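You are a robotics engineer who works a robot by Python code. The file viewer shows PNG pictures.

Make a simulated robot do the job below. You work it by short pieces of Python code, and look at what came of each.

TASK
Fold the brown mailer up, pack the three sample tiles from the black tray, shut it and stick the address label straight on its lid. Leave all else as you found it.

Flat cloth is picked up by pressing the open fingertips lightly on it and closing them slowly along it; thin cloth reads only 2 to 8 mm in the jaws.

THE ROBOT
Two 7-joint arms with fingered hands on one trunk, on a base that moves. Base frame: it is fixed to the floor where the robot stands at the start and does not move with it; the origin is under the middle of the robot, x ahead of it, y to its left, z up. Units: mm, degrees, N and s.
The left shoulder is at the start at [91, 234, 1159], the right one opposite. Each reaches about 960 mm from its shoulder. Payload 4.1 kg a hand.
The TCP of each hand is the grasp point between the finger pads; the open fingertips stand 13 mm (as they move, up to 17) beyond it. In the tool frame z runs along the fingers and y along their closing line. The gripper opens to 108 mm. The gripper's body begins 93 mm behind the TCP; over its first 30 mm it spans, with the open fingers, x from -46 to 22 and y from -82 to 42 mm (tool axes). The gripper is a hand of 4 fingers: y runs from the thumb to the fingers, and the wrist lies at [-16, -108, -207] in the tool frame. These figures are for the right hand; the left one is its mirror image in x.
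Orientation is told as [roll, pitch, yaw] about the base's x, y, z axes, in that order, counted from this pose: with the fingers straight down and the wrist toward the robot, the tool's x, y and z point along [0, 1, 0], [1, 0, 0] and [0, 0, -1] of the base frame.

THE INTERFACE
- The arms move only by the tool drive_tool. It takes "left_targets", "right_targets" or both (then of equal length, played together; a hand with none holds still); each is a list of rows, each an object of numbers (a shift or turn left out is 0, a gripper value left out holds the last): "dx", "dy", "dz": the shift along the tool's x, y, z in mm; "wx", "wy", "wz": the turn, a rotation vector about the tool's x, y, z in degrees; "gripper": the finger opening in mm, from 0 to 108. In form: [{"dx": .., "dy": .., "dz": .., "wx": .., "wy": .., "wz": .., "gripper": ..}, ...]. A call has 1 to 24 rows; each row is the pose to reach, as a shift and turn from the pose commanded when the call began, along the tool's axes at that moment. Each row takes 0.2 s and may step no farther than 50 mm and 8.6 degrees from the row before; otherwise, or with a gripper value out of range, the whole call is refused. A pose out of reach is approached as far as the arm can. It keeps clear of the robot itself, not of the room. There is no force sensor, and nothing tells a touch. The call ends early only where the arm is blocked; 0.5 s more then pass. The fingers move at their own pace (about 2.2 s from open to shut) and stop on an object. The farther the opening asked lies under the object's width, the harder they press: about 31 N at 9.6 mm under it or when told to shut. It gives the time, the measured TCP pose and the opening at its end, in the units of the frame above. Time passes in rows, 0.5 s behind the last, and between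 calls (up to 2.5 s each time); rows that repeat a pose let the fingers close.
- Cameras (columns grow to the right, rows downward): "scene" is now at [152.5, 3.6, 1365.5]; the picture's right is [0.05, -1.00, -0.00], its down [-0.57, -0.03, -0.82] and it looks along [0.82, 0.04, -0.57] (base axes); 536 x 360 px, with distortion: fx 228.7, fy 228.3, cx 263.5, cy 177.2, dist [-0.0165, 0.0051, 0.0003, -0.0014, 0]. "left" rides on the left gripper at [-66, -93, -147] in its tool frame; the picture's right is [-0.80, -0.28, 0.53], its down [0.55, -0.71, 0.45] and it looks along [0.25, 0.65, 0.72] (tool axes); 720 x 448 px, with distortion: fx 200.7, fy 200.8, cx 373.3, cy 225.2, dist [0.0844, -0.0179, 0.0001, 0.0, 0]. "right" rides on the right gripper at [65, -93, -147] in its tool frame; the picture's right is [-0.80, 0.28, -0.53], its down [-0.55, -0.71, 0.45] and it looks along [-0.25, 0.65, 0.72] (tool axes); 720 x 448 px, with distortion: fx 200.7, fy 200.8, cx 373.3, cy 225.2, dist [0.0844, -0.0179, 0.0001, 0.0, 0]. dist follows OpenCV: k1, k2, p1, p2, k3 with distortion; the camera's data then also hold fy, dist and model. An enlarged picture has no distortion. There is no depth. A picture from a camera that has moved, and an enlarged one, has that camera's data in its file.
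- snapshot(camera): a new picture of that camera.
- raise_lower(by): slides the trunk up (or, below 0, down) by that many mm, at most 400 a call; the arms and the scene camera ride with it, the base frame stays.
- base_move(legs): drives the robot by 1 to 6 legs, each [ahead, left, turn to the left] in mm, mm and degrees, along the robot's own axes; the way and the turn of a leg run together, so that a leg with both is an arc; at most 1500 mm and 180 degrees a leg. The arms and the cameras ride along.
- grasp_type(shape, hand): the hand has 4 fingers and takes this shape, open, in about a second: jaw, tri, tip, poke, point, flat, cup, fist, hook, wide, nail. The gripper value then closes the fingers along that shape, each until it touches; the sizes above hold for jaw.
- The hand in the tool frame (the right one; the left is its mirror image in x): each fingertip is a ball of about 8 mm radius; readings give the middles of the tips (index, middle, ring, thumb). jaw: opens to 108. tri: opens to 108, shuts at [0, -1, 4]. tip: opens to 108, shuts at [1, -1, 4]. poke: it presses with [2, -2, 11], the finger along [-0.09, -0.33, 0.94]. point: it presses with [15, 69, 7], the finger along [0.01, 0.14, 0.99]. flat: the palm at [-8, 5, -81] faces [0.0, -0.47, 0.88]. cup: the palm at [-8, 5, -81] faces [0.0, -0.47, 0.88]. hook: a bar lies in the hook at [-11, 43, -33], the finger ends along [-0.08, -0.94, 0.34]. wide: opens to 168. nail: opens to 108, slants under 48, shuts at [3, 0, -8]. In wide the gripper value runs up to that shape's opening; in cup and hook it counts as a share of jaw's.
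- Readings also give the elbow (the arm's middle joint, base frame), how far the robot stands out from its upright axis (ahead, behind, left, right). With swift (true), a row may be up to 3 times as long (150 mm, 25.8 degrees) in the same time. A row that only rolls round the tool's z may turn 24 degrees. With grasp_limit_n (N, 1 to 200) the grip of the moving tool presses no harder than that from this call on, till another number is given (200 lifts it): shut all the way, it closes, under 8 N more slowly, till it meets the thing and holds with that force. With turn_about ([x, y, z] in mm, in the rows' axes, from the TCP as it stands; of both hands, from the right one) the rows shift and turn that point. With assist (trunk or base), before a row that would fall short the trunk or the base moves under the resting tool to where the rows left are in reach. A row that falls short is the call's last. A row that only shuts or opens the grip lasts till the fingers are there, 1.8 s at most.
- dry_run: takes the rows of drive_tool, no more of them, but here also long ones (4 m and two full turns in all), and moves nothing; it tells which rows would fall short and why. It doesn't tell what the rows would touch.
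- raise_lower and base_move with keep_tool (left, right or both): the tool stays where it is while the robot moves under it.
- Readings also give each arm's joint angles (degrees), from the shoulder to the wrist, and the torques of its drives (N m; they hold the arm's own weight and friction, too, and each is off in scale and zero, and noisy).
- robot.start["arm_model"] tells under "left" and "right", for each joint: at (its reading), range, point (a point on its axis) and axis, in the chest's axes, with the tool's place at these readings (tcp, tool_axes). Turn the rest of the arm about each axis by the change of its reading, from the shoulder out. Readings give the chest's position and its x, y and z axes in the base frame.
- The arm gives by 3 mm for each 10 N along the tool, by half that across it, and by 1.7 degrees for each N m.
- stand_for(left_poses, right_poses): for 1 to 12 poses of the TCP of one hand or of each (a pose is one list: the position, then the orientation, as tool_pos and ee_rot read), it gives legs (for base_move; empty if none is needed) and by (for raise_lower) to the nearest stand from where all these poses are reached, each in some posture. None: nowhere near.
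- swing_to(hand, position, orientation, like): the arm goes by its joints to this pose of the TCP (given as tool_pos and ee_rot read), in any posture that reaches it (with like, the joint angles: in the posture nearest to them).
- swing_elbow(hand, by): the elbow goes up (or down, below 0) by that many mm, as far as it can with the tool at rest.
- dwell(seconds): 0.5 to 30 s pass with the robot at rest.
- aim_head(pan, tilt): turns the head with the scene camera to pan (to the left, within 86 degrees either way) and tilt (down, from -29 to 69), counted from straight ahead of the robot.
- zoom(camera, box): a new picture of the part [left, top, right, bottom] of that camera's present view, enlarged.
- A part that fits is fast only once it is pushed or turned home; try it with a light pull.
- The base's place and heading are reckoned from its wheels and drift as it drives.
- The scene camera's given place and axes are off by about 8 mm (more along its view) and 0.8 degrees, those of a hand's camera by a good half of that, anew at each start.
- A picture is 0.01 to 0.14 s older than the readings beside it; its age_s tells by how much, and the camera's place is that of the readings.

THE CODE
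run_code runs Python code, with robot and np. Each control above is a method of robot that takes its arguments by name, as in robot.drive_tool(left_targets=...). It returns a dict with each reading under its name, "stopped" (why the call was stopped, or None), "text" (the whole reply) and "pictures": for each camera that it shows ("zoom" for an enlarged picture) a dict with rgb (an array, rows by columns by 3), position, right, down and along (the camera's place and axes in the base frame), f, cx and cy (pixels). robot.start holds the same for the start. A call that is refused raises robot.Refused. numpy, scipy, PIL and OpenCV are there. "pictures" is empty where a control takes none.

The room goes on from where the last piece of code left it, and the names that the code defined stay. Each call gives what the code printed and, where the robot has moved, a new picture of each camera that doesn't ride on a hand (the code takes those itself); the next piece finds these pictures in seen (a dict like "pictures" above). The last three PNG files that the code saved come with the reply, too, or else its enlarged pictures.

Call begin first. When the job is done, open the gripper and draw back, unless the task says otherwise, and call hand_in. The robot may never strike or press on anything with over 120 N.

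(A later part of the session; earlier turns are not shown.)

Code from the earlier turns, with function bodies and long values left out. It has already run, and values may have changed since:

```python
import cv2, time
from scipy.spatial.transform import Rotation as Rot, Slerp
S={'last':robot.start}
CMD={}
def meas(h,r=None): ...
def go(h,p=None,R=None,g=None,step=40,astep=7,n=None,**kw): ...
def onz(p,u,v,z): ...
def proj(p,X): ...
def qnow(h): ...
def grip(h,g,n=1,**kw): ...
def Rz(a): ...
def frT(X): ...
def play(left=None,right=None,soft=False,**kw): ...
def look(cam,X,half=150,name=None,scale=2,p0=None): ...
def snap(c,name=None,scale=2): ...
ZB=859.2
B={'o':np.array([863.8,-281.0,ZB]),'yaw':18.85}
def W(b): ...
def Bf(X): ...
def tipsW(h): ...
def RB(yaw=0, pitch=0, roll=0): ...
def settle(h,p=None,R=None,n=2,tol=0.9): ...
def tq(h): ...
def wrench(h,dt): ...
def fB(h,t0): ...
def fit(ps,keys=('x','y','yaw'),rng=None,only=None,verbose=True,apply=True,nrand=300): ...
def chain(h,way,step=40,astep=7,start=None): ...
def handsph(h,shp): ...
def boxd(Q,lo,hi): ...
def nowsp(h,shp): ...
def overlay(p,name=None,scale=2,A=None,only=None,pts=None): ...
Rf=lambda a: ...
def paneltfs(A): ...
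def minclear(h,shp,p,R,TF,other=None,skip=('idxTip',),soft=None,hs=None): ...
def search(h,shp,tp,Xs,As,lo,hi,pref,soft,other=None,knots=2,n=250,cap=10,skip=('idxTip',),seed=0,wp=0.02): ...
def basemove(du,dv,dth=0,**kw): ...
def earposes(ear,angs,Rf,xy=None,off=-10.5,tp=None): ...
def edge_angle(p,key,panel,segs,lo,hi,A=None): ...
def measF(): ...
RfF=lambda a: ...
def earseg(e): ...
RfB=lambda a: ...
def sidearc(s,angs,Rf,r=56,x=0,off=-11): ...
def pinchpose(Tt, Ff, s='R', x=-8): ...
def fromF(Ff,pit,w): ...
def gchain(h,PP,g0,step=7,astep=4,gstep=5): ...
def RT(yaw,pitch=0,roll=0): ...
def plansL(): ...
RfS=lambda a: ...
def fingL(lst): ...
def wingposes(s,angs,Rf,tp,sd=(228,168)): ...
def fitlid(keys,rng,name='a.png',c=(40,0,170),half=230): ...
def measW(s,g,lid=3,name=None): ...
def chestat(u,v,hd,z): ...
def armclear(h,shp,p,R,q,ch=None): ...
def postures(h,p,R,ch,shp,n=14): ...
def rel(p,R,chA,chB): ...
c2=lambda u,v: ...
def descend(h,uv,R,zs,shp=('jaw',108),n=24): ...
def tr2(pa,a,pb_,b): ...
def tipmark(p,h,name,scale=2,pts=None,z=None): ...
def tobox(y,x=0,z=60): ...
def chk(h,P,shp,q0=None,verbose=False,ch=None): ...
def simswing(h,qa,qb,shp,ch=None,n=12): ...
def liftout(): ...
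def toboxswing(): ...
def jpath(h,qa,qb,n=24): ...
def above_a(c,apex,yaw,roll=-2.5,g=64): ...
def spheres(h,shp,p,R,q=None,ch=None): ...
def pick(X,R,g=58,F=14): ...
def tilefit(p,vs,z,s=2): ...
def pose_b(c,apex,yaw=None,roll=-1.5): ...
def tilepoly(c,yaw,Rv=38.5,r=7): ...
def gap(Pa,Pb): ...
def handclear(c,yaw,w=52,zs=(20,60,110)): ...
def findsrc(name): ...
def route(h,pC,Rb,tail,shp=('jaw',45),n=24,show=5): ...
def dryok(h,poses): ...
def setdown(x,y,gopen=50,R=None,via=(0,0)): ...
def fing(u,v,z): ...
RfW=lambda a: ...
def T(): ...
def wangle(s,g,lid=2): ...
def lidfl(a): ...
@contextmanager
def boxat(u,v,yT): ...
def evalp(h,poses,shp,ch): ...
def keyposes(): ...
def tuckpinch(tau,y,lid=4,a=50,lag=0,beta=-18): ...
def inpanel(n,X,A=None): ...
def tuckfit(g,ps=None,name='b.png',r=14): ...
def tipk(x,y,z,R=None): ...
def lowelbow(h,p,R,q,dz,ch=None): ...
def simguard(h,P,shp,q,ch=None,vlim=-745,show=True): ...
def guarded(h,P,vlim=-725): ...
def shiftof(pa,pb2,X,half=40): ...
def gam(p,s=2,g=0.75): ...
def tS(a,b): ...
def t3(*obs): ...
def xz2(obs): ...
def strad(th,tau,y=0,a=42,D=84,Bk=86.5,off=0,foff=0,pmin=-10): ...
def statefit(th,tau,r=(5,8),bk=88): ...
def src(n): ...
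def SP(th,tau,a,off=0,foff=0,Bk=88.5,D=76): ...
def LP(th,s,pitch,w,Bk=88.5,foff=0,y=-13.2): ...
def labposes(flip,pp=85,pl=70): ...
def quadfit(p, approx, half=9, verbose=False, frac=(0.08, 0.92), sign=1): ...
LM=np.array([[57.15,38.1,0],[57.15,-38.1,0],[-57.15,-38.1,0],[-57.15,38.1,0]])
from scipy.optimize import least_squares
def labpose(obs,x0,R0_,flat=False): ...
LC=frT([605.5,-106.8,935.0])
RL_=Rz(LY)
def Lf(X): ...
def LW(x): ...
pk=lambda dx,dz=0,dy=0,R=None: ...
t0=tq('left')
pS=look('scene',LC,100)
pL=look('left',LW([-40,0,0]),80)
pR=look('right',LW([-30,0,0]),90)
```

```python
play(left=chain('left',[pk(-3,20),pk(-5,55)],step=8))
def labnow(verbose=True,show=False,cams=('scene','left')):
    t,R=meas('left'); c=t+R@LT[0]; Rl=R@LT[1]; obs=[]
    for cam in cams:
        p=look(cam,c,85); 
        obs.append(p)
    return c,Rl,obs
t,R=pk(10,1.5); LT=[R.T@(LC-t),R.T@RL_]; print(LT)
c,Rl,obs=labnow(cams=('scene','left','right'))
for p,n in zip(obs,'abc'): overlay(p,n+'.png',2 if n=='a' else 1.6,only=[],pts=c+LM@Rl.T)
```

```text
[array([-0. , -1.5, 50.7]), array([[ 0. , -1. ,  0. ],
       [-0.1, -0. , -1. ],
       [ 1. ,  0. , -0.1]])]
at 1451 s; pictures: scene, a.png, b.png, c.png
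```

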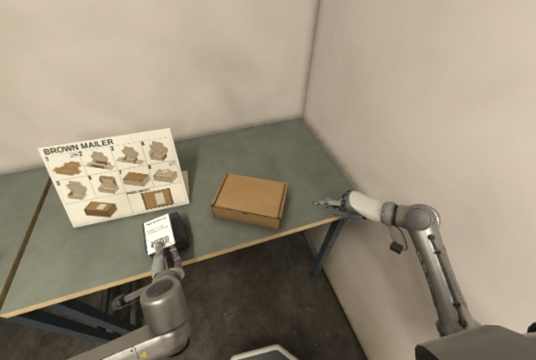

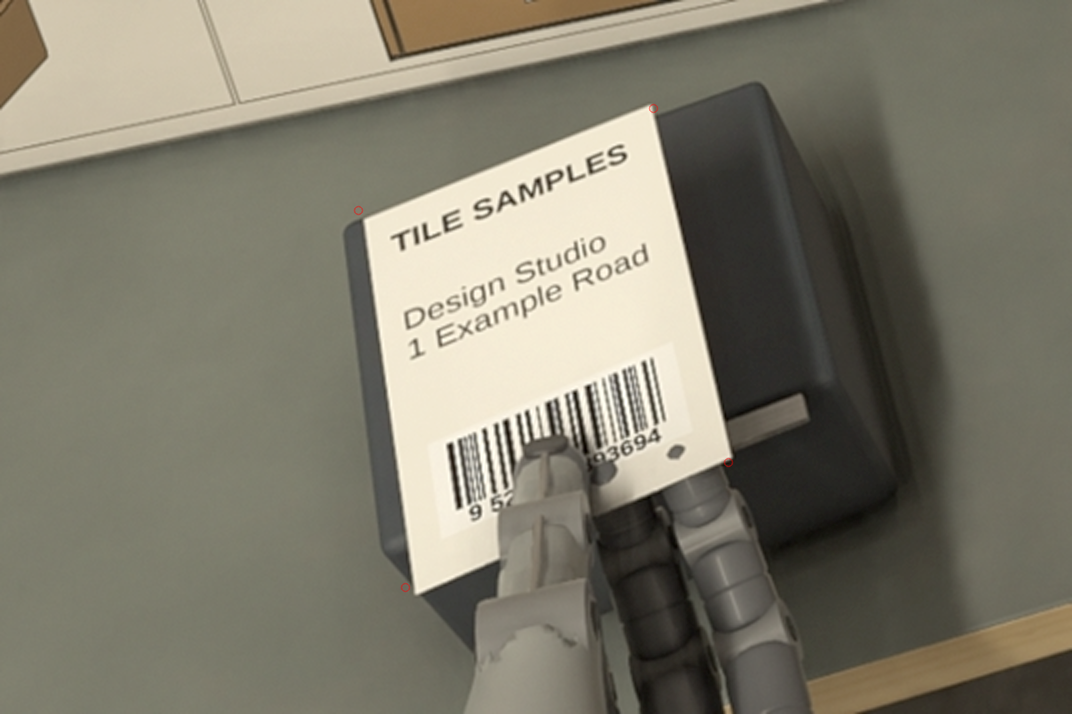

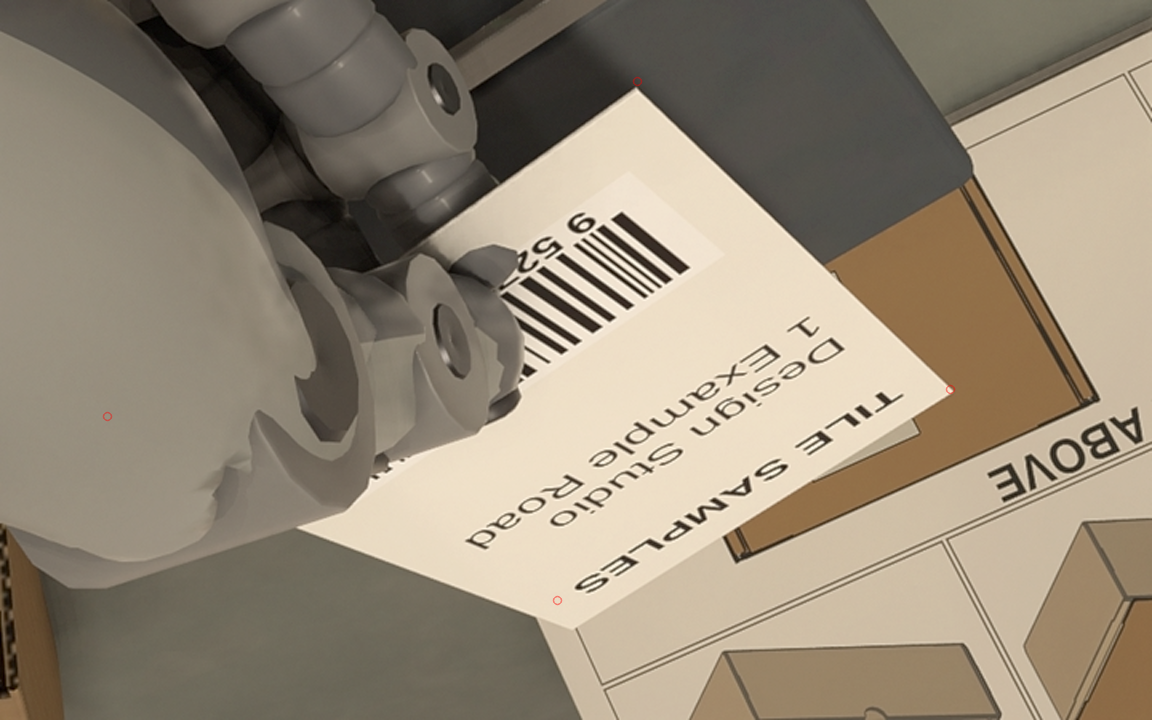

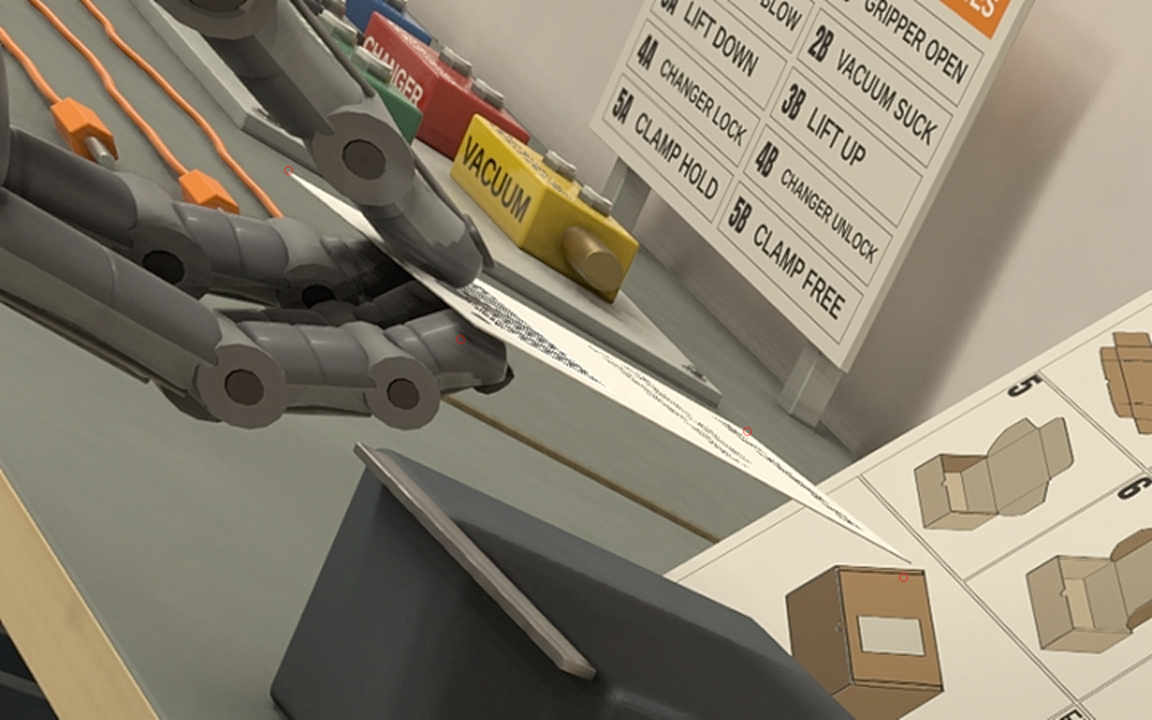

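```python
def labmeas(p,c,Rl,half=7):
    uv=proj(p,c+LM@Rl.T); cs=quadfit(p,uv,half=half); return labpose([(p,cs)],c,Rl),cs
(t1,R1,e),cs=labmeas(obs[0],c,Rl); tm,Rm=meas('left')
print('scene',(t1-c)@Rl,Rot.from_matrix(Rl.T@R1).as_euler('xyz',degrees=True),e)
# left cam: three corners + edges
pL=obs[1]
def edgepts(p,a,b,half=6,frac=(0.05,0.95),inside=None,n=50,sign=1,thr=1.0):
    g=cv2.GaussianBlur(p['rgb'].astype('f').mean(2),(0,0),0.8); a=np.array(a,float);b=np.array(b,float); d=(b-a)/np.linalg.norm(b-a); nn=np.array([-d[1],d[0]]); nn*=np.sign(nn@(a-inside)); pts=[]
    for s in np.linspace(*frac,n):
        o=a+(b-a)*s
        if not(half<o[0]<g.shape[1]-half and half<o[1]<g.shape[0]-half): continue
        ts=np.arange(-half,half+.01,.25); uv=(o+ts[:,None]*nn).astype('f'); v=cv2.remap(g,uv[None,:,0],uv[None,:,1],cv2.INTER_LINEAR)[0]
        dv=-sign*np.gradient(v); j=dv.argmax(); lo,hi=max(0,j-6),min(len(ts),j+7); w=np.maximum(dv[lo:hi],0)
        if dv[j]>thr: pts.append(o+nn*(w@ts[lo:hi])/w.sum())
    return np.array(pts).reshape(-1,2)
def rectfit(ps,c,Rl,M,fracs,half=6,flat=False,thr=1.0,its=2):
    # fit rigid pose of rectangle M (4x3) to edge points of undistorted pictures
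    for it in range(its):
        E=[]
        for p,fr in zip(ps,fracs):
            uv=proj(p,c+M@Rl.T)
            for i in range(4):
                if fr[i] is not None: E.append((p,i,edgepts(p,uv[i],uv[(i+1)%4],half if it==0 else 3,fr[i],uv.mean(0),thr=thr)))
        def mk(x): return c+x[:3],(Rz(x[5]*57.2958) if flat else Rot.from_rotvec(x[3:]).as_matrix())@Rl
        def f(x):
            t,R=mk(x); o=[]
            for p,i,q in E:
                a,b=proj(p,t+M[[i,(i+1)%4]]@R.T); d=(b-a)/np.linalg.norm(b-a); o.append((q-a)@np.array([-d[1],d[0]]))
            return np.concatenate(o)
        r=least_squares(f,np.zeros(6),loss='cauchy',f_scale=0.5 if it else 1.5,x_scale=[1,1,1,.02,.02,.02]); c,Rl=mk(r.x)
    return c,Rl,np.median(np.abs(r.fun)),[len(e[2]) for e in E]
FL=[(0.03,0.97),(0.03,0.5),(0.7,0.97),(0.03,0.97)]
t2,R2,e,n=rectfit([pL],t1+(c-t1)*[1,1,0],R1,LM,[FL],half=14)
print('left',(t2-c)@Rl,Rot.from_matrix(Rl.T@R2).as_euler('xyz',degrees=True),e,n)
overlay(pL,'b.png',1.6,only=[],pts=t2+LM@R2.T)
LT=[Rm.T@(t2-tm),Rm.T@R2]; print(LT[0])
ps=[look('scene',W([0,0,60]),190),snap('right')]
fit(ps,('x','y','yaw'),{'x':12,'y':12,'yaw':3},only=['lid','rimL','rimR','F','soR','soL'])
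overlay(ps[0],'a.png',2.2,only=['lid','rimL','rimR','F','soR']); overlay(ps[1],'c.png',2,only=['lid','rimL','rimR','F','soR'])
```

```text
scene [-2.4 -1.2  2.3] [-3.8  0.2  0.6] 0.03586188434674069
left [0.3 0.  2.9] [-3.7  0.   0.4] 0.07603663019558107 [50, 50, 50, 50]
[-0.  -4.4 50.8]
fit {'x': 778.5, 'y': -214.4, 'yaw': -14.7} score 805 of 1113 T [ 687.1 -424.3  859.2]
at 1451 s; pictures: b.png, a.png, c.png
```

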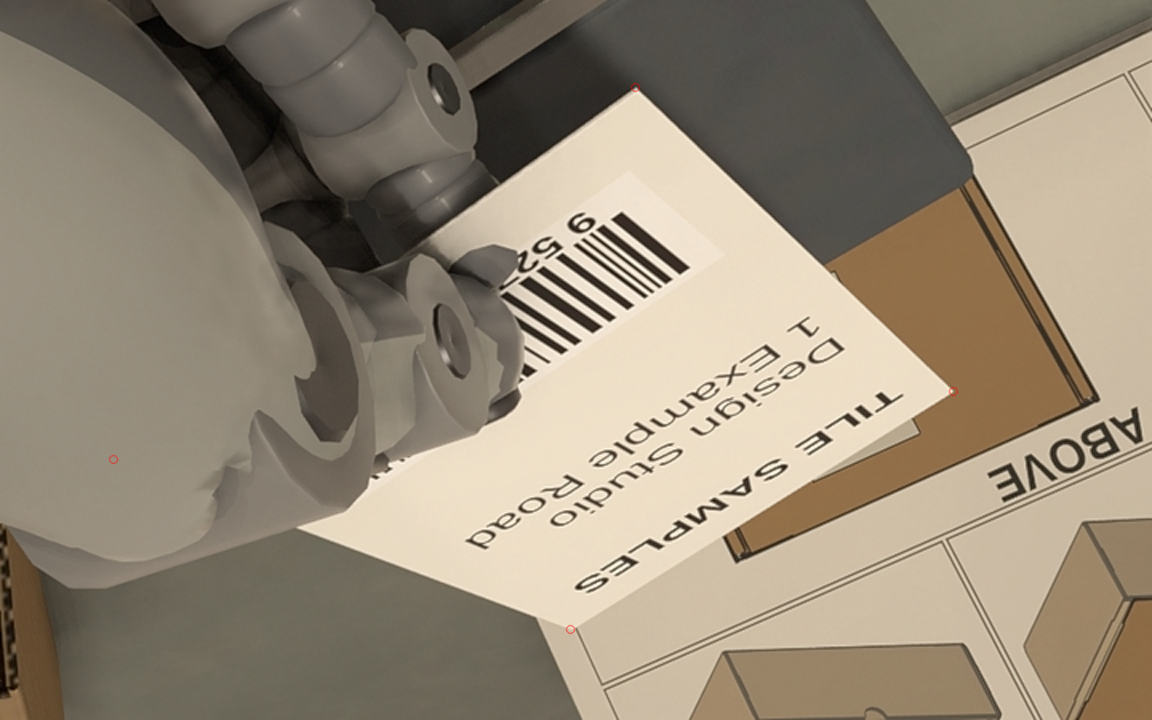

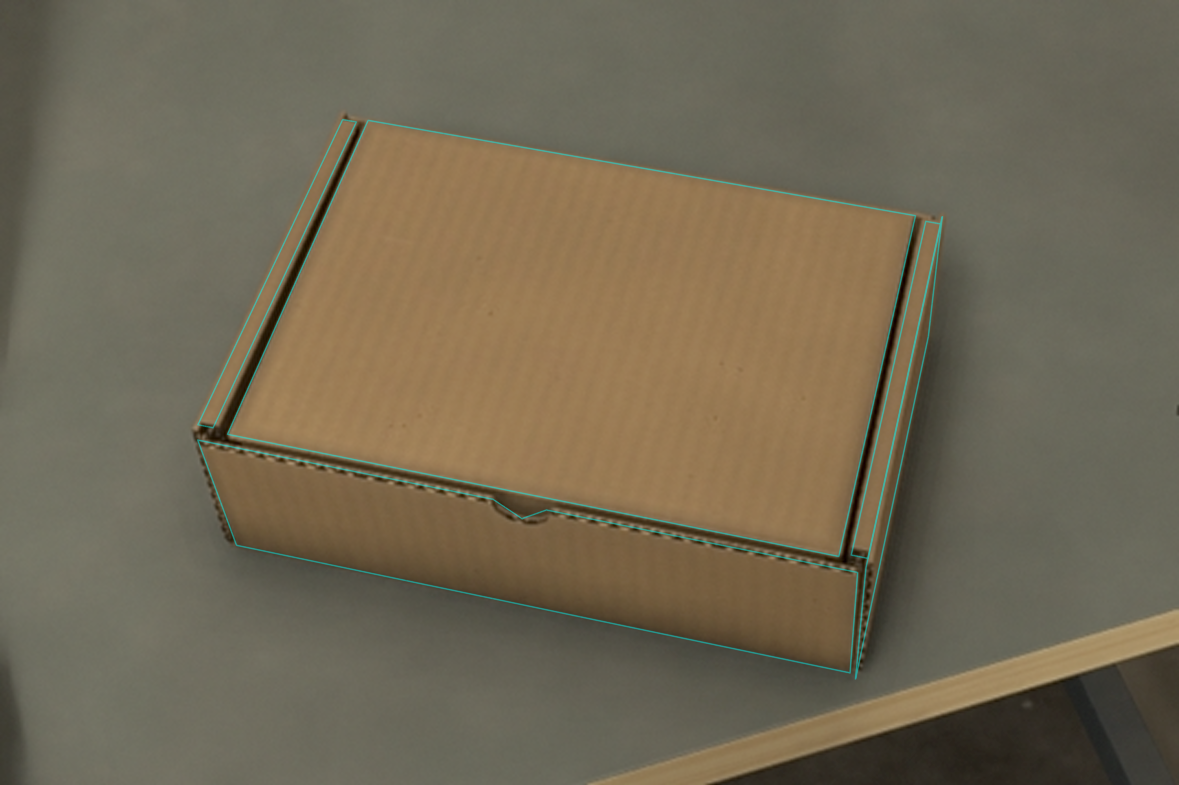

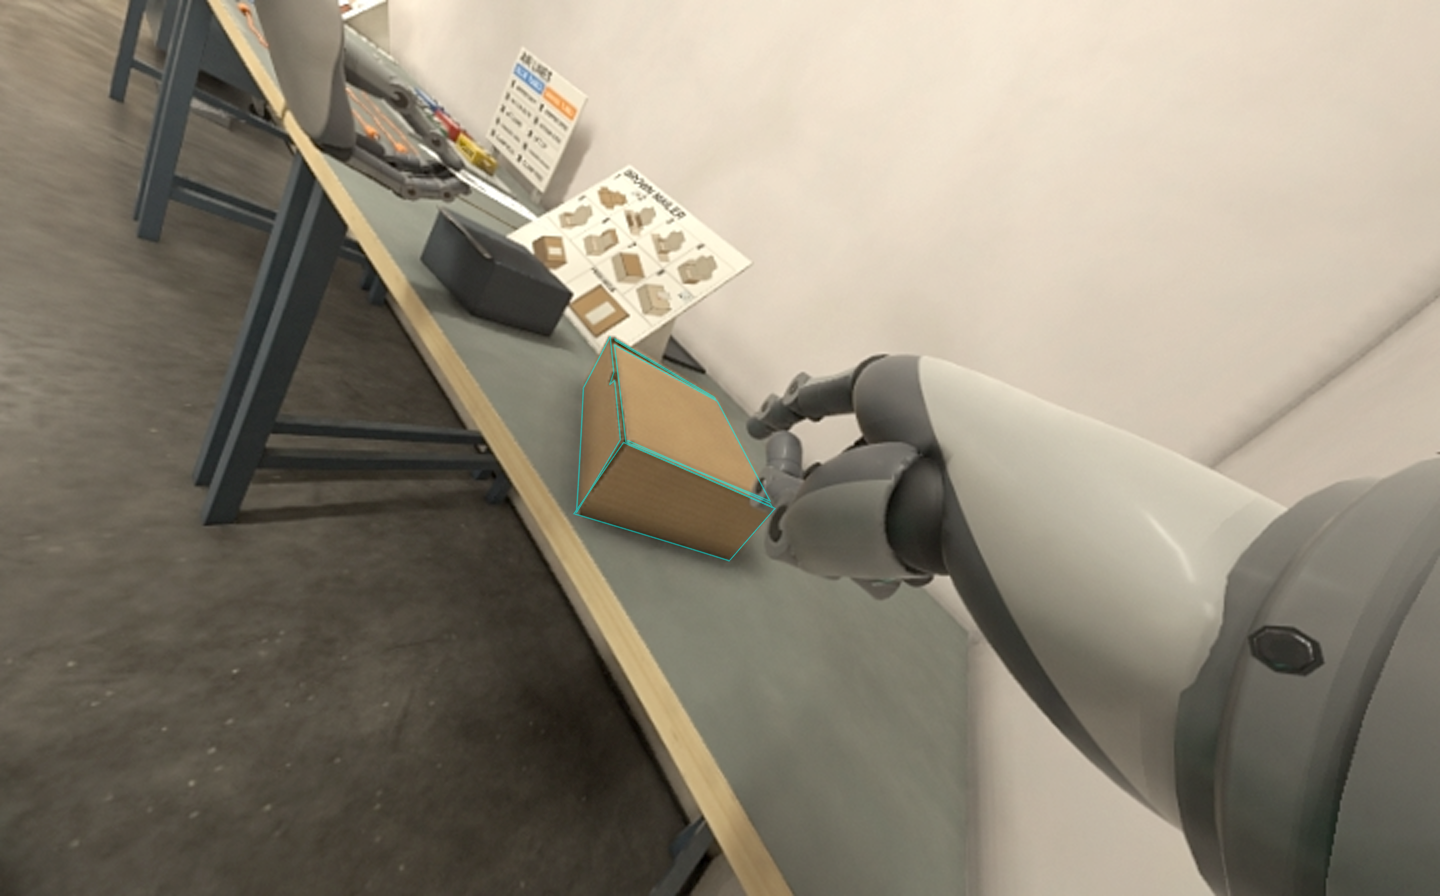

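```python
LIDM=np.array([[80,115.5,0],[80,-115.5,0],[-80,-115.5,0],[-80,115.5,0]],float)
pS=ps[0]; pR=look('right',W([0,0,78]),130)
c0=W([1.5,0,78]); Rb0=Rz(B['yaw'])
for pp in ([pS],[pS,pR]):
    c1,R1,e,n=rectfit(pp,c0,Rb0,LIDM,[[(0.05,.95)]*4]*len(pp),half=4,thr=.5); print(Bf(c1),Rot.from_matrix(Rb0.T@R1).as_euler('xyz',degrees=True),e,n)
ZL=79.5
def lay(h,al=20,dx=0,dy=0,yaw=0,roll=0):
    Rl=Rz(B['yaw']+yaw)@Rot.from_euler('x',roll,degrees=True).as_matrix()@Rot.from_euler('y',al,degrees=True).as_matrix()
    far=W([57.5+dx,-20+dy,ZL+h]); c=far-Rl@[57.15,0,0]; R=Rl@LT[1].T
    return (c-R@LT[0],R)
N,A=handsph('left',('jaw',0))
for al in (16,18,20,22,25):
    p_,R_=lay(0,al); C=Bf(p_+A[:,:3]@R_.T); d=boxd(C,[-88,-127,0],[83,127,80])-A[:,3]; i=d.argmin(); print(al,round(d[i],1),N[i],C[i])
mid=(CMD['left'][0]+frT([0,-60,25]),CMD['left'][1])
P=chain('left',[mid,lay(60,20)],step=25,astep=4)
chk('left',P+chain('left',[lay(0,20)],start=P[-1]),('jaw',0),verbose=True)
```

```text
[ 0.8 -0.1 77.1] [-0.  -1.8  0.3] 0.07191285108925749 [50, 50, 50, 50]
[ 0.5 -0.3 78.6] [-0.4 -1.1  0.2] 0.296218142434895 [50, 50, 50, 50, 42, 23, 48, 45]
16 -7.3 mid [-89.3 -27.1  82.4]
18 -2.4 mid [-89.1 -27.1  87.5]
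20 2.7 mid [-88.7 -27.1  92.7]
22 7.8 mid [-88.2 -27.1  97.8]
25 15.4 mid [-87.  -27.1 105.4]
[ 540.3 -134.9  998. ] [ 15.  38. -73. 120. -25. -89. -87.] 0 89 disp palm
[ 540.3 -154.9 1006.4] [ 16.  35. -73. 120. -25. -92. -88.] 0 95 disp palm
[ 540.3 -174.9 1014.7] [ 17.  32. -73. 120. -25. -94. -89.] 0 101 disp palm
[ 549.3 -197.  1016.4] [ 20.  31. -73. 120. -21. -94. -92.] 0 101 disp palm
[ 558.2 -219.1 1018.2] [ 22.  30. -73. 119. -18. -93. -95.] 0 102 disp palm
[ 567.2 -241.2 1020. ] [ 24.  28. -73. 118. -14. -93. -98.] 0 107 disp palm
[ 576.1 -263.3 1021.7] [  27.   27.  -73.  118.  -10.  -92. -101.] 0 114 disp palm
[ 585.  -285.4 1023.5] [  29.   26.  -73.  116.   -6.  -91. -104.] 0 123 disp palm
[ 594.  -307.5 1025.2] [  32.   25.  -72.  115.   -1.  -90. -106.] 0 134 disp palm
[ 602.9 -329.6 1027. ] [  35.   23.  -72.  113.    3.  -89. -109.] 0 147 disp palm
[ 611.9 -351.7 1028.7] [  37.   22.  -71.  111.    7.  -88. -112.] 0 161 disp palm
[ 620.8 -373.8 1030.5] [  40.   20.  -71.  109.   12.  -86. -115.] 0 168 table palm
[ 629.8 -395.9 1032.2] [  43.   19.  -70.  106.   17.  -85. -119.] 0 172 table palm
[ 638.7 -418.  1034. ] [  46.   17.  -70.  103.   21.  -83. -122.] 0 177 table palm
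[ 638.7 -418.  1004. ] [  44.   17.  -71.   99.   19.  -79. -122.] 0 147 table palm
[ 638.7 -418.   974. ] [  42.   16.  -73.   95.   17.  -75. -122.] 0 117 table palm
err 0.0 margin j6:20 clear 89 disp palm q [  42.   16.  -73.   95.   17.  -75. -122.] elbow [ 406.  -34. 1149.]
at 1451 s; pictures: 2026_zoom.png
```

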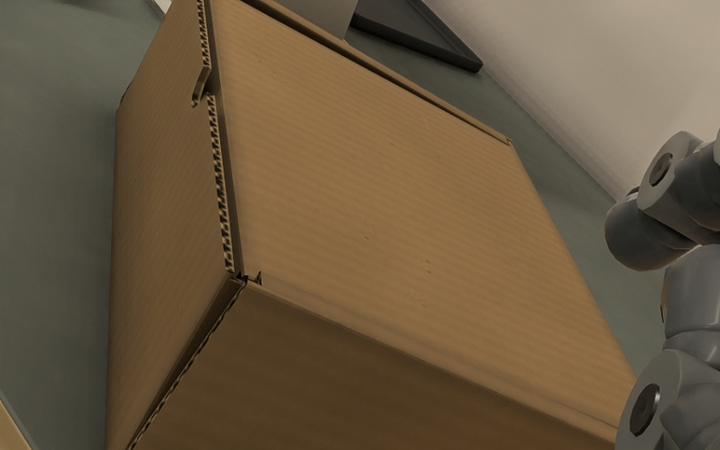

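```python
B['yaw']+=0.25
P=chain('left',[mid,lay(50,22)],step=20,astep=3.5)
play(left=P); settle('left',*lay(50,22))
print(qnow('left'))
def labrel(show=True,rc=True):
    global LT
    tm,Rm=meas('left'); c=tm+Rm@LT[0]; Rl=Rm@LT[1]
    pS=look('scene',W([0,-10,90]),150); pL=look('left',W([10,-20,90]),110); out=[pS,pL]
    t2,R2,e,n=rectfit([pL],c,Rl,LM,[FL],half=8); Rb=Rz(B['yaw'])
    print('left : far',Bf(t2+R2@[57.15,0,0]),'rpy',Rot.from_matrix(Rb.T@R2).as_euler('xyz',degrees=True),round(e,2),n,'slip',(t2-c)@Rl)
    t1,R1,e,n=rectfit([pS],c,Rl,LM,[[(0.03,.97),(0.03,.97),(0.7,.97),(0.03,.97)]],half=8)
    print('scene: far',Bf(t1+R1@[57.15,0,0]),'rpy',Rot.from_matrix(Rb.T@R1).as_euler('xyz',degrees=True),round(e,2),n)
    if show:
        overlay(pS,'a.png',2.2,only=['lid'],pts=t1+LM@R1.T); overlay(pL,'b.png',1.8,only=['lid'],pts=t2+LM@R2.T)
        if rc: pR=look('right',W([0,-20,90]),110); overlay(pR,'c.png',1.8,only=['lid'],pts=t2+LM@R2.T); out.append(pR)
    return out,(t1,R1),(t2,R2)
o=labrel()
```

```text
[  45.6   16.9  -69.   102.6   23.   -84.6 -122.7]
left : far [ 52.7 -20.  127.7] rpy [-1.2 24.  -0.3] 0.07 [43, 33, 50, 50] slip [-3.6  1.  -1.3]
scene: far [ 61.4 -19.5 116.1] rpy [-0.7 26.7  1. ] 0.07 [35, 50, 0, 0]
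at 1456 s; pictures: scene, a.png, b.png, c.png
```

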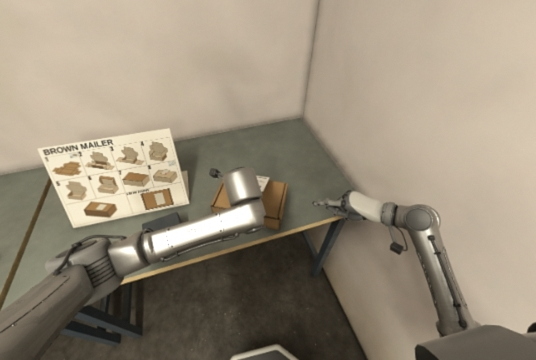

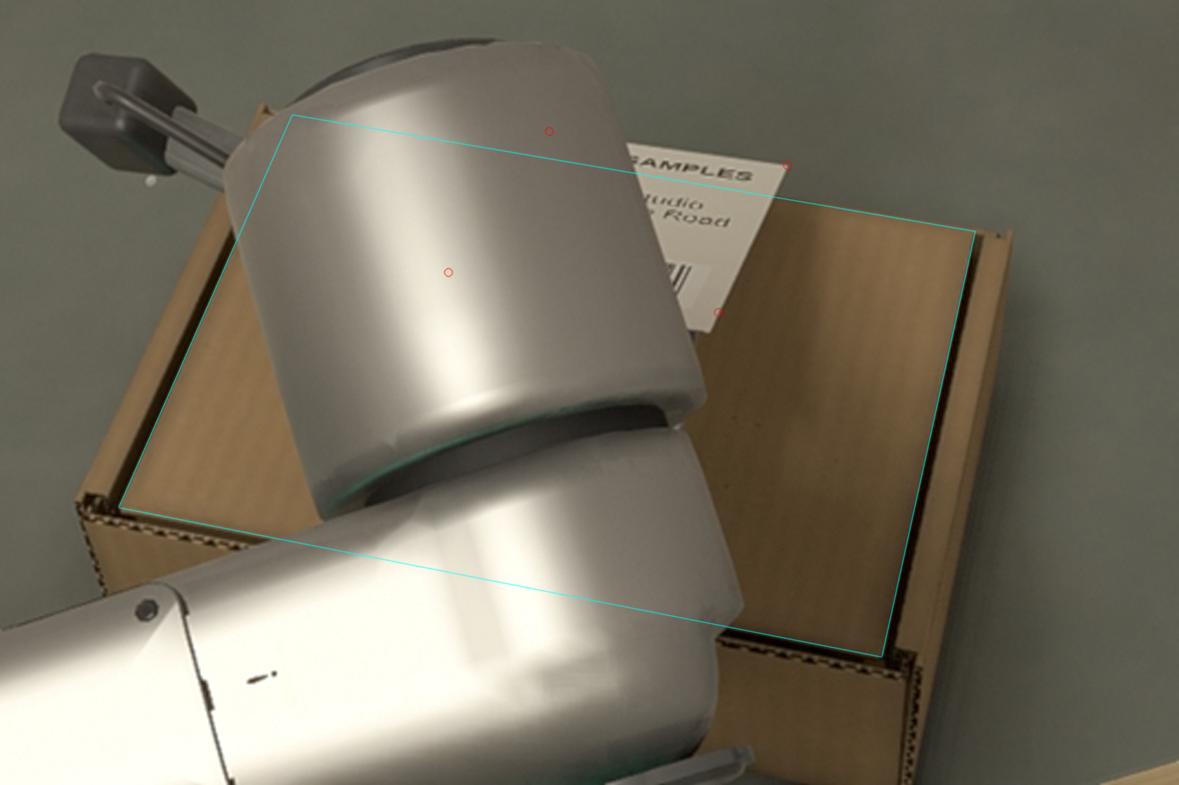

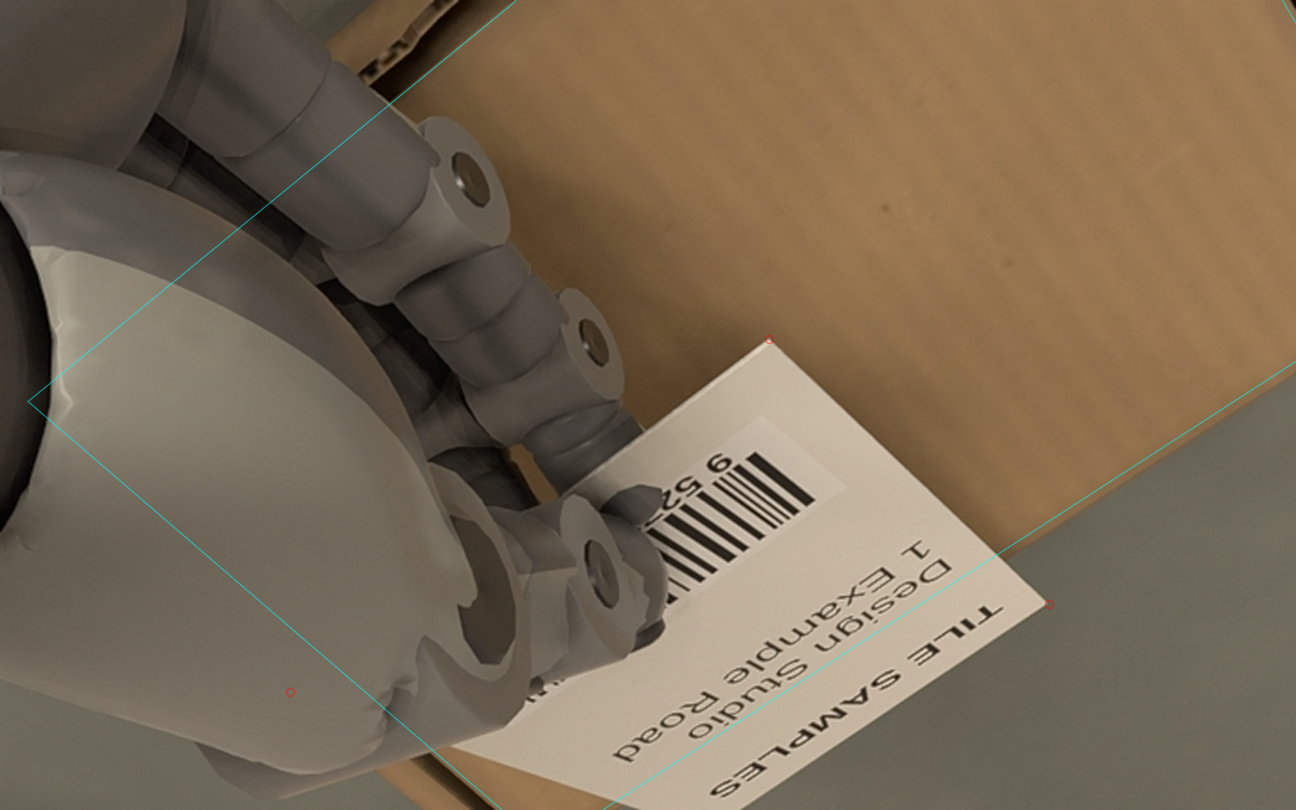

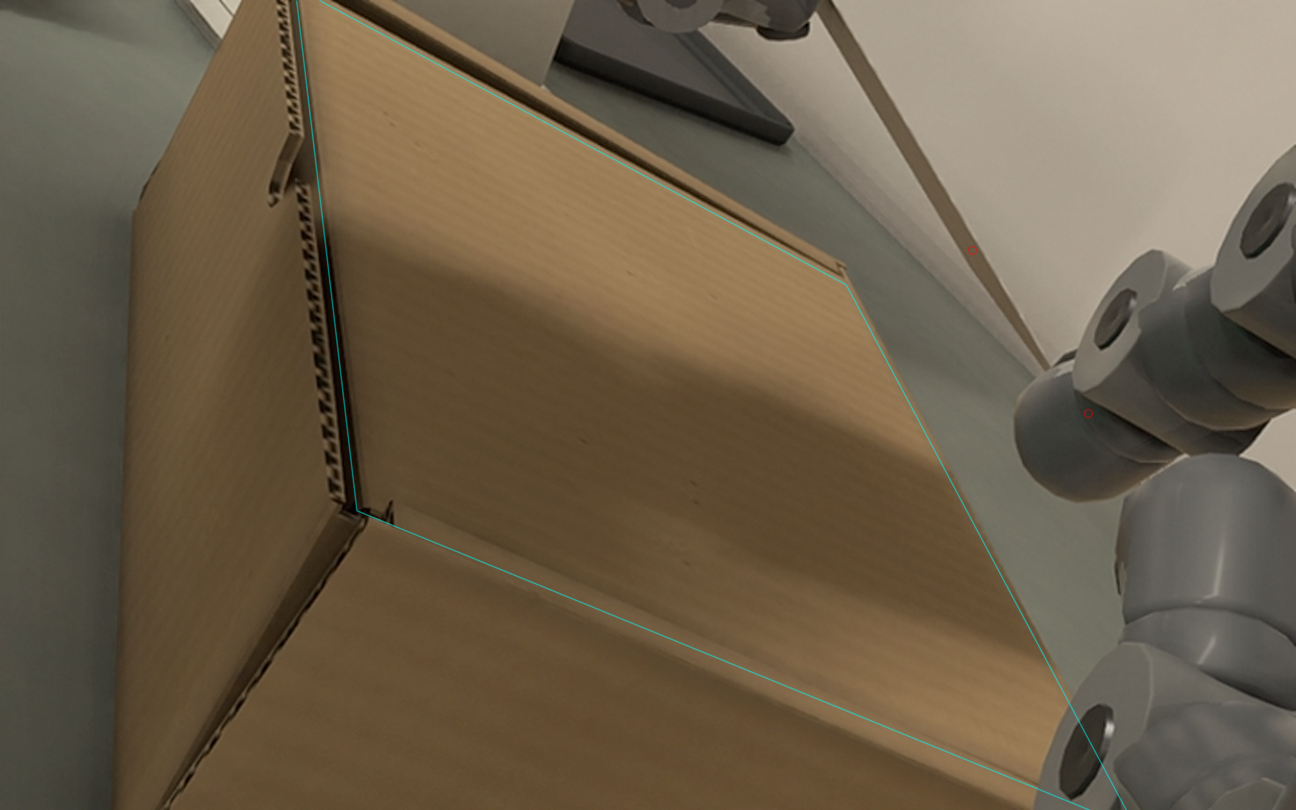

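```python
Rpin=RB(75,12)
P=chain('right',[tipk(45,-120,125,RB(72,22)),tipk(52,-85,112,Rpin)],step=30,astep=5)
simguard('right',P,'point',qnow('right'),vlim=-725,show=False)
guarded('right',P)
def labrel(show=True,upd_=False):
    global LT
    tm,Rm=meas('left'); c=tm+Rm@LT[0]; Rl=Rm@LT[1]; Rb=Rz(B['yaw'])
    pL=look('left',c,95); pR=look('right',c+[0,0,-10],100); pS=look('scene',W([0,-10,90]),150)
    t2,R2,e,n=rectfit([pL],c,Rl,LM,[FL],half=10,its=3)
    print('left : far',Bf(t2+R2@[57.15,0,0]),'rpy',Rot.from_matrix(Rb.T@R2).as_euler('xyz',degrees=True),round(e,2),n,'slip',(t2-c)@Rl,'corners z',Bf(t2+LM@R2.T)[:,2])
    if upd_: LT=[Rm.T@(t2-tm),Rm.T@R2]
    if show:
        for p,nm,s in ((pS,'a',2.2),(pL,'b',1.8),(pR,'c',1.8)): overlay(p,nm+'.png',s,only=['lid'],pts=t2+LM@R2.T)
    return [pS,pL,pR],(t2,R2)
o=labrel()
```

```text
margin 26 clear 53 wallR wrist drops 0
[ 17.  20.  -5.  95.  53. -70. -38.] [ 215. -662. 1089.]
left : far [ 54.4 -19.5 127.6] rpy [-2.5 24.3 -0.2] 0.05 [50, 50, 50, 50] slip [-2.1  2.  -1. ] corners z [126.  129.1 176.1 173. ]
at 1464 s; pictures: scene, a.png, b.png, c.png
```

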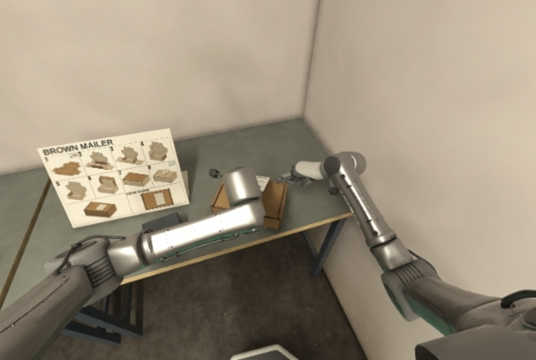

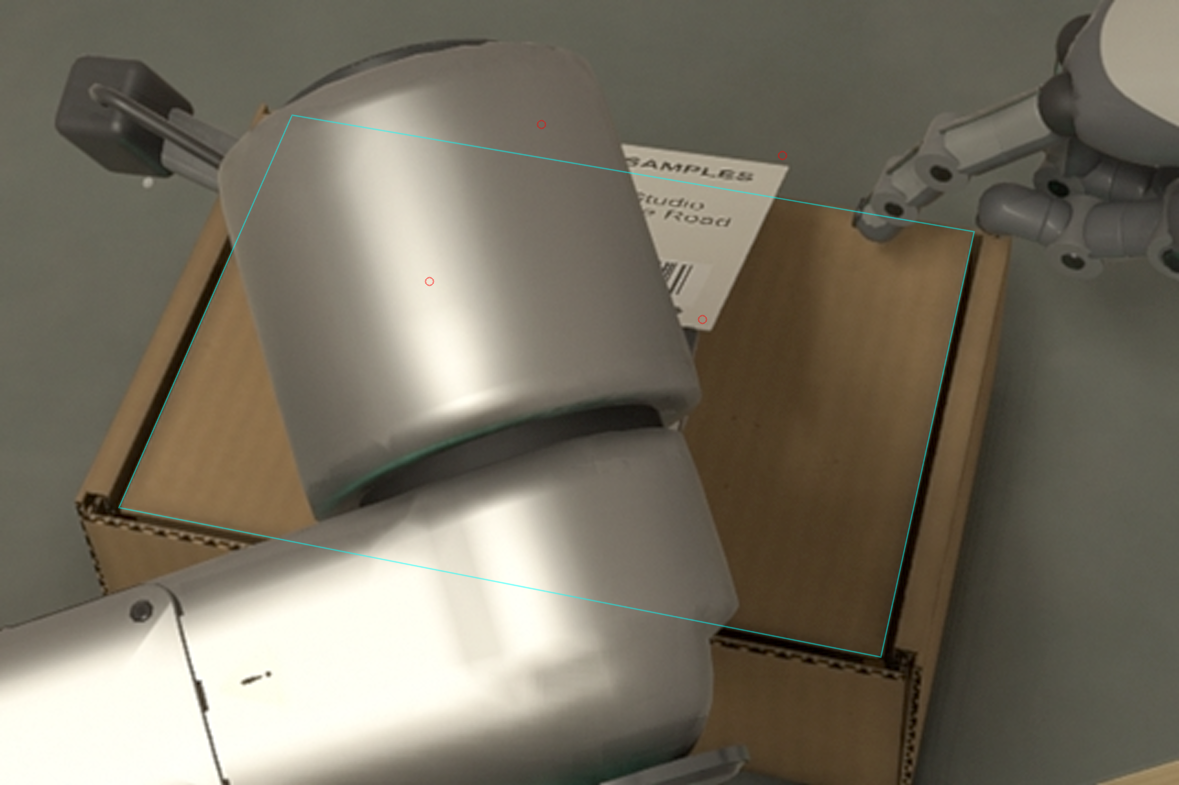

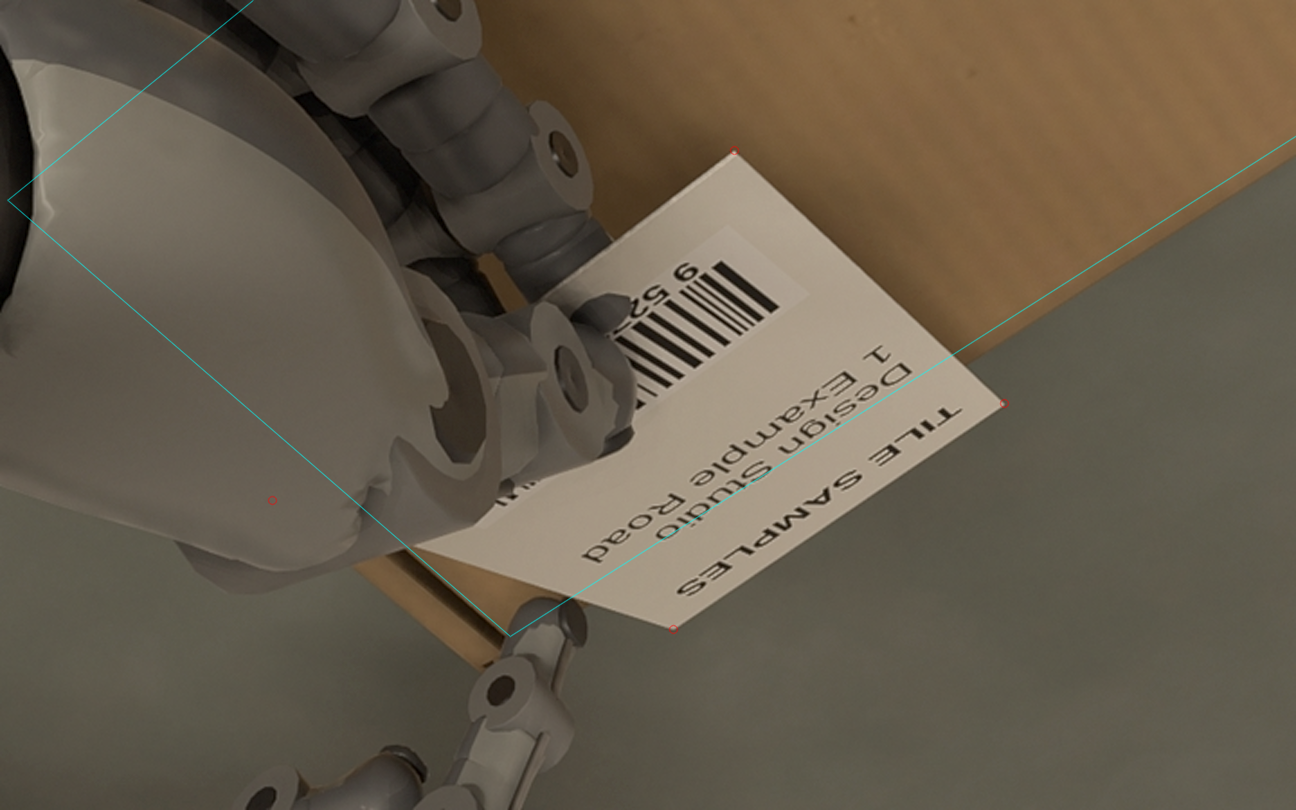

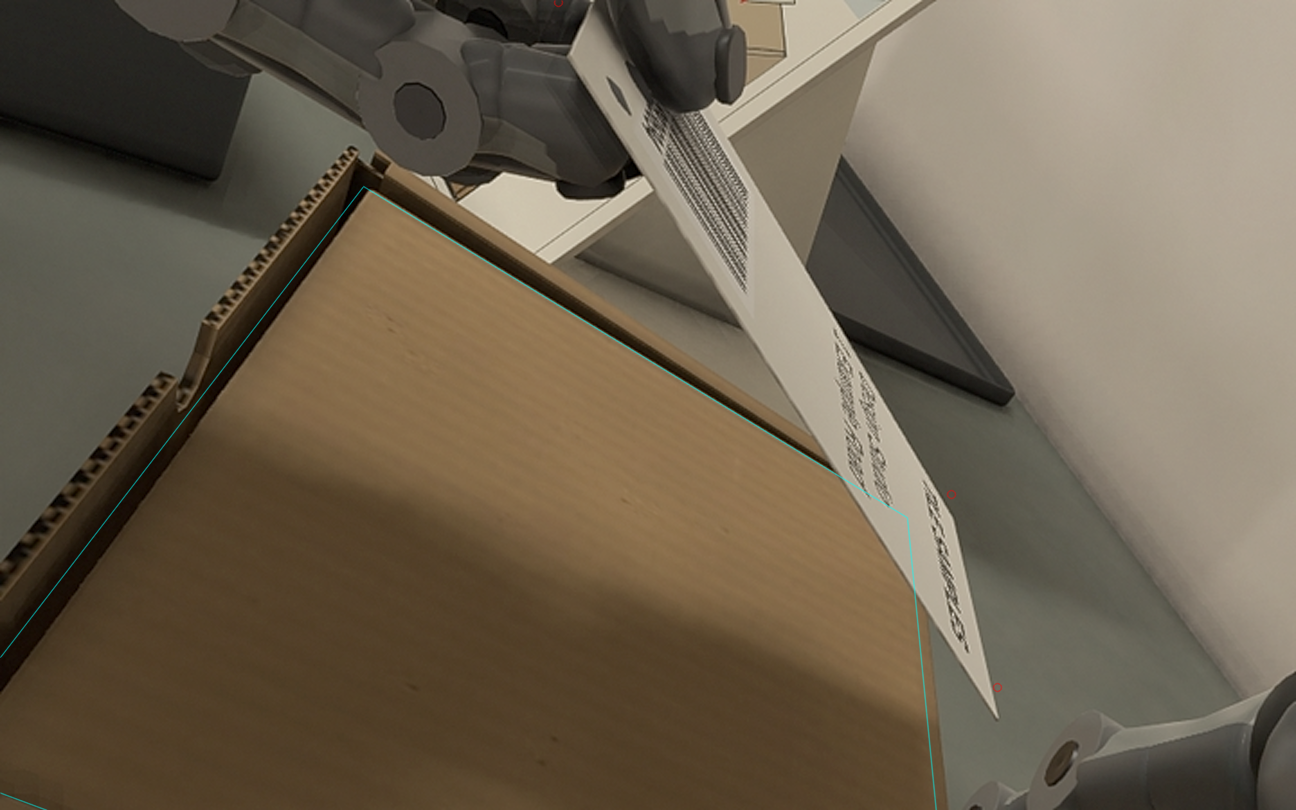

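```python
pS,pL,pR=o[0]; t2,R2=o[1]; Rb=Rz(B['yaw'])
FR=[(0.03,.97),(0.03,.97),None,(0.45,.97)]; FS=[(0.45,.97),(0.03,.97),None,None]
def rep(t,R,e,n,tag=''): print(tag,'far',Bf(t+R@[57.15,0,0]),'rpy',Rot.from_matrix(Rb.T@R).as_euler('xyz',degrees=True),round(e,2),n,'corners z',Bf(t+LM@R.T)[:,2])
for tag,pp,ff in (('LR',[pL,pR],[FL,FR]),('LS',[pL,pS],[FL,FS]),('RS',[pR,pS],[FR,FS]),('all',[pL,pR,pS],[FL,FR,FS])):
    t,R,e,n=rectfit(pp,t2+[0,0,-3],R2,LM,ff,half=14,its=3); rep(t,R,e,n,tag)
# lid edges in these pictures: back edge / side edges projected on z=79
for nm,p,pts in (('R back',pR,[(925,650),(945,805)]),('L back',pL,[(972,363),(1290,162)]),('S back',pS,[(790,201),(972,232)]),('R left',pR,[(369,191),(830,467)]),('R front',pR,[(5,690),(369,191)]),('S right',pS,[(972,234),(882,655)]),('S front',pS,[(722,628),(882,655)])):
    s=2.2 if p is pS else 1.8
    print(nm,[Bf(onz(p,(u+.5)/s-.5,(v+.5)/s-.5,ZB+(79.5 if 'back' in nm else 77))) for u,v in pts])
for p,nm,s in ((pS,'a',2.2),(pL,'b',1.8),(pR,'c',1.8)): overlay(p,nm+'.png',s,only=[],pts=t+LM@R.T)
```

```text
LR far [ 56.4 -22.  124.7] rpy [-2.8 23.9 -1.4] 0.63 [50, 50, 50, 41, 50, 50, 50] corners z [123.  126.5 172.7 169.3]
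LS far [ 54.5 -22.9 123. ] rpy [-5.  25.8 -2. ] 0.28 [23, 50, 50, 41, 50, 47] corners z [120.  125.9 175.6 169.7]
RS far [ 57.  -21.9 124.1] rpy [-2.  24.6  0. ] 0.17 [50, 50, 50, 50, 50] corners z [122.8 125.3 172.8 170.4]
all far [ 56.3 -22.4 124.8] rpy [-2.8 23.9 -1.5] 0.83 [50, 50, 50, 34, 50, 50, 50, 50, 50] corners z [123.1 126.6 172.9 169.4]
R back [array([82.3, 43.7, 79.5]), array([ 83.5, -18.8,  79.5])]
L back [array([85.7, 13. , 79.5]), array([85.7, 91. , 79.5])]
S back [array([ 80.1, -55.3,  79.5]), array([  80.2, -115.1,   79.5])]
R left [array([-76.3, 108.2,  77. ]), array([ 55.4, 119.8,  77. ])]
R front [array([ -75.1, -100.5,   77. ]), array([-76.3, 108.2,  77. ])]
S right [array([  81.5, -115. ,   77. ]), array([ -79.5, -116. ,   77. ])]
S front [array([-80.9, -69.7,  77. ]), array([ -79.5, -116. ,   77. ])]
at 1464 s; pictures: a.png, b.png, c.png
```

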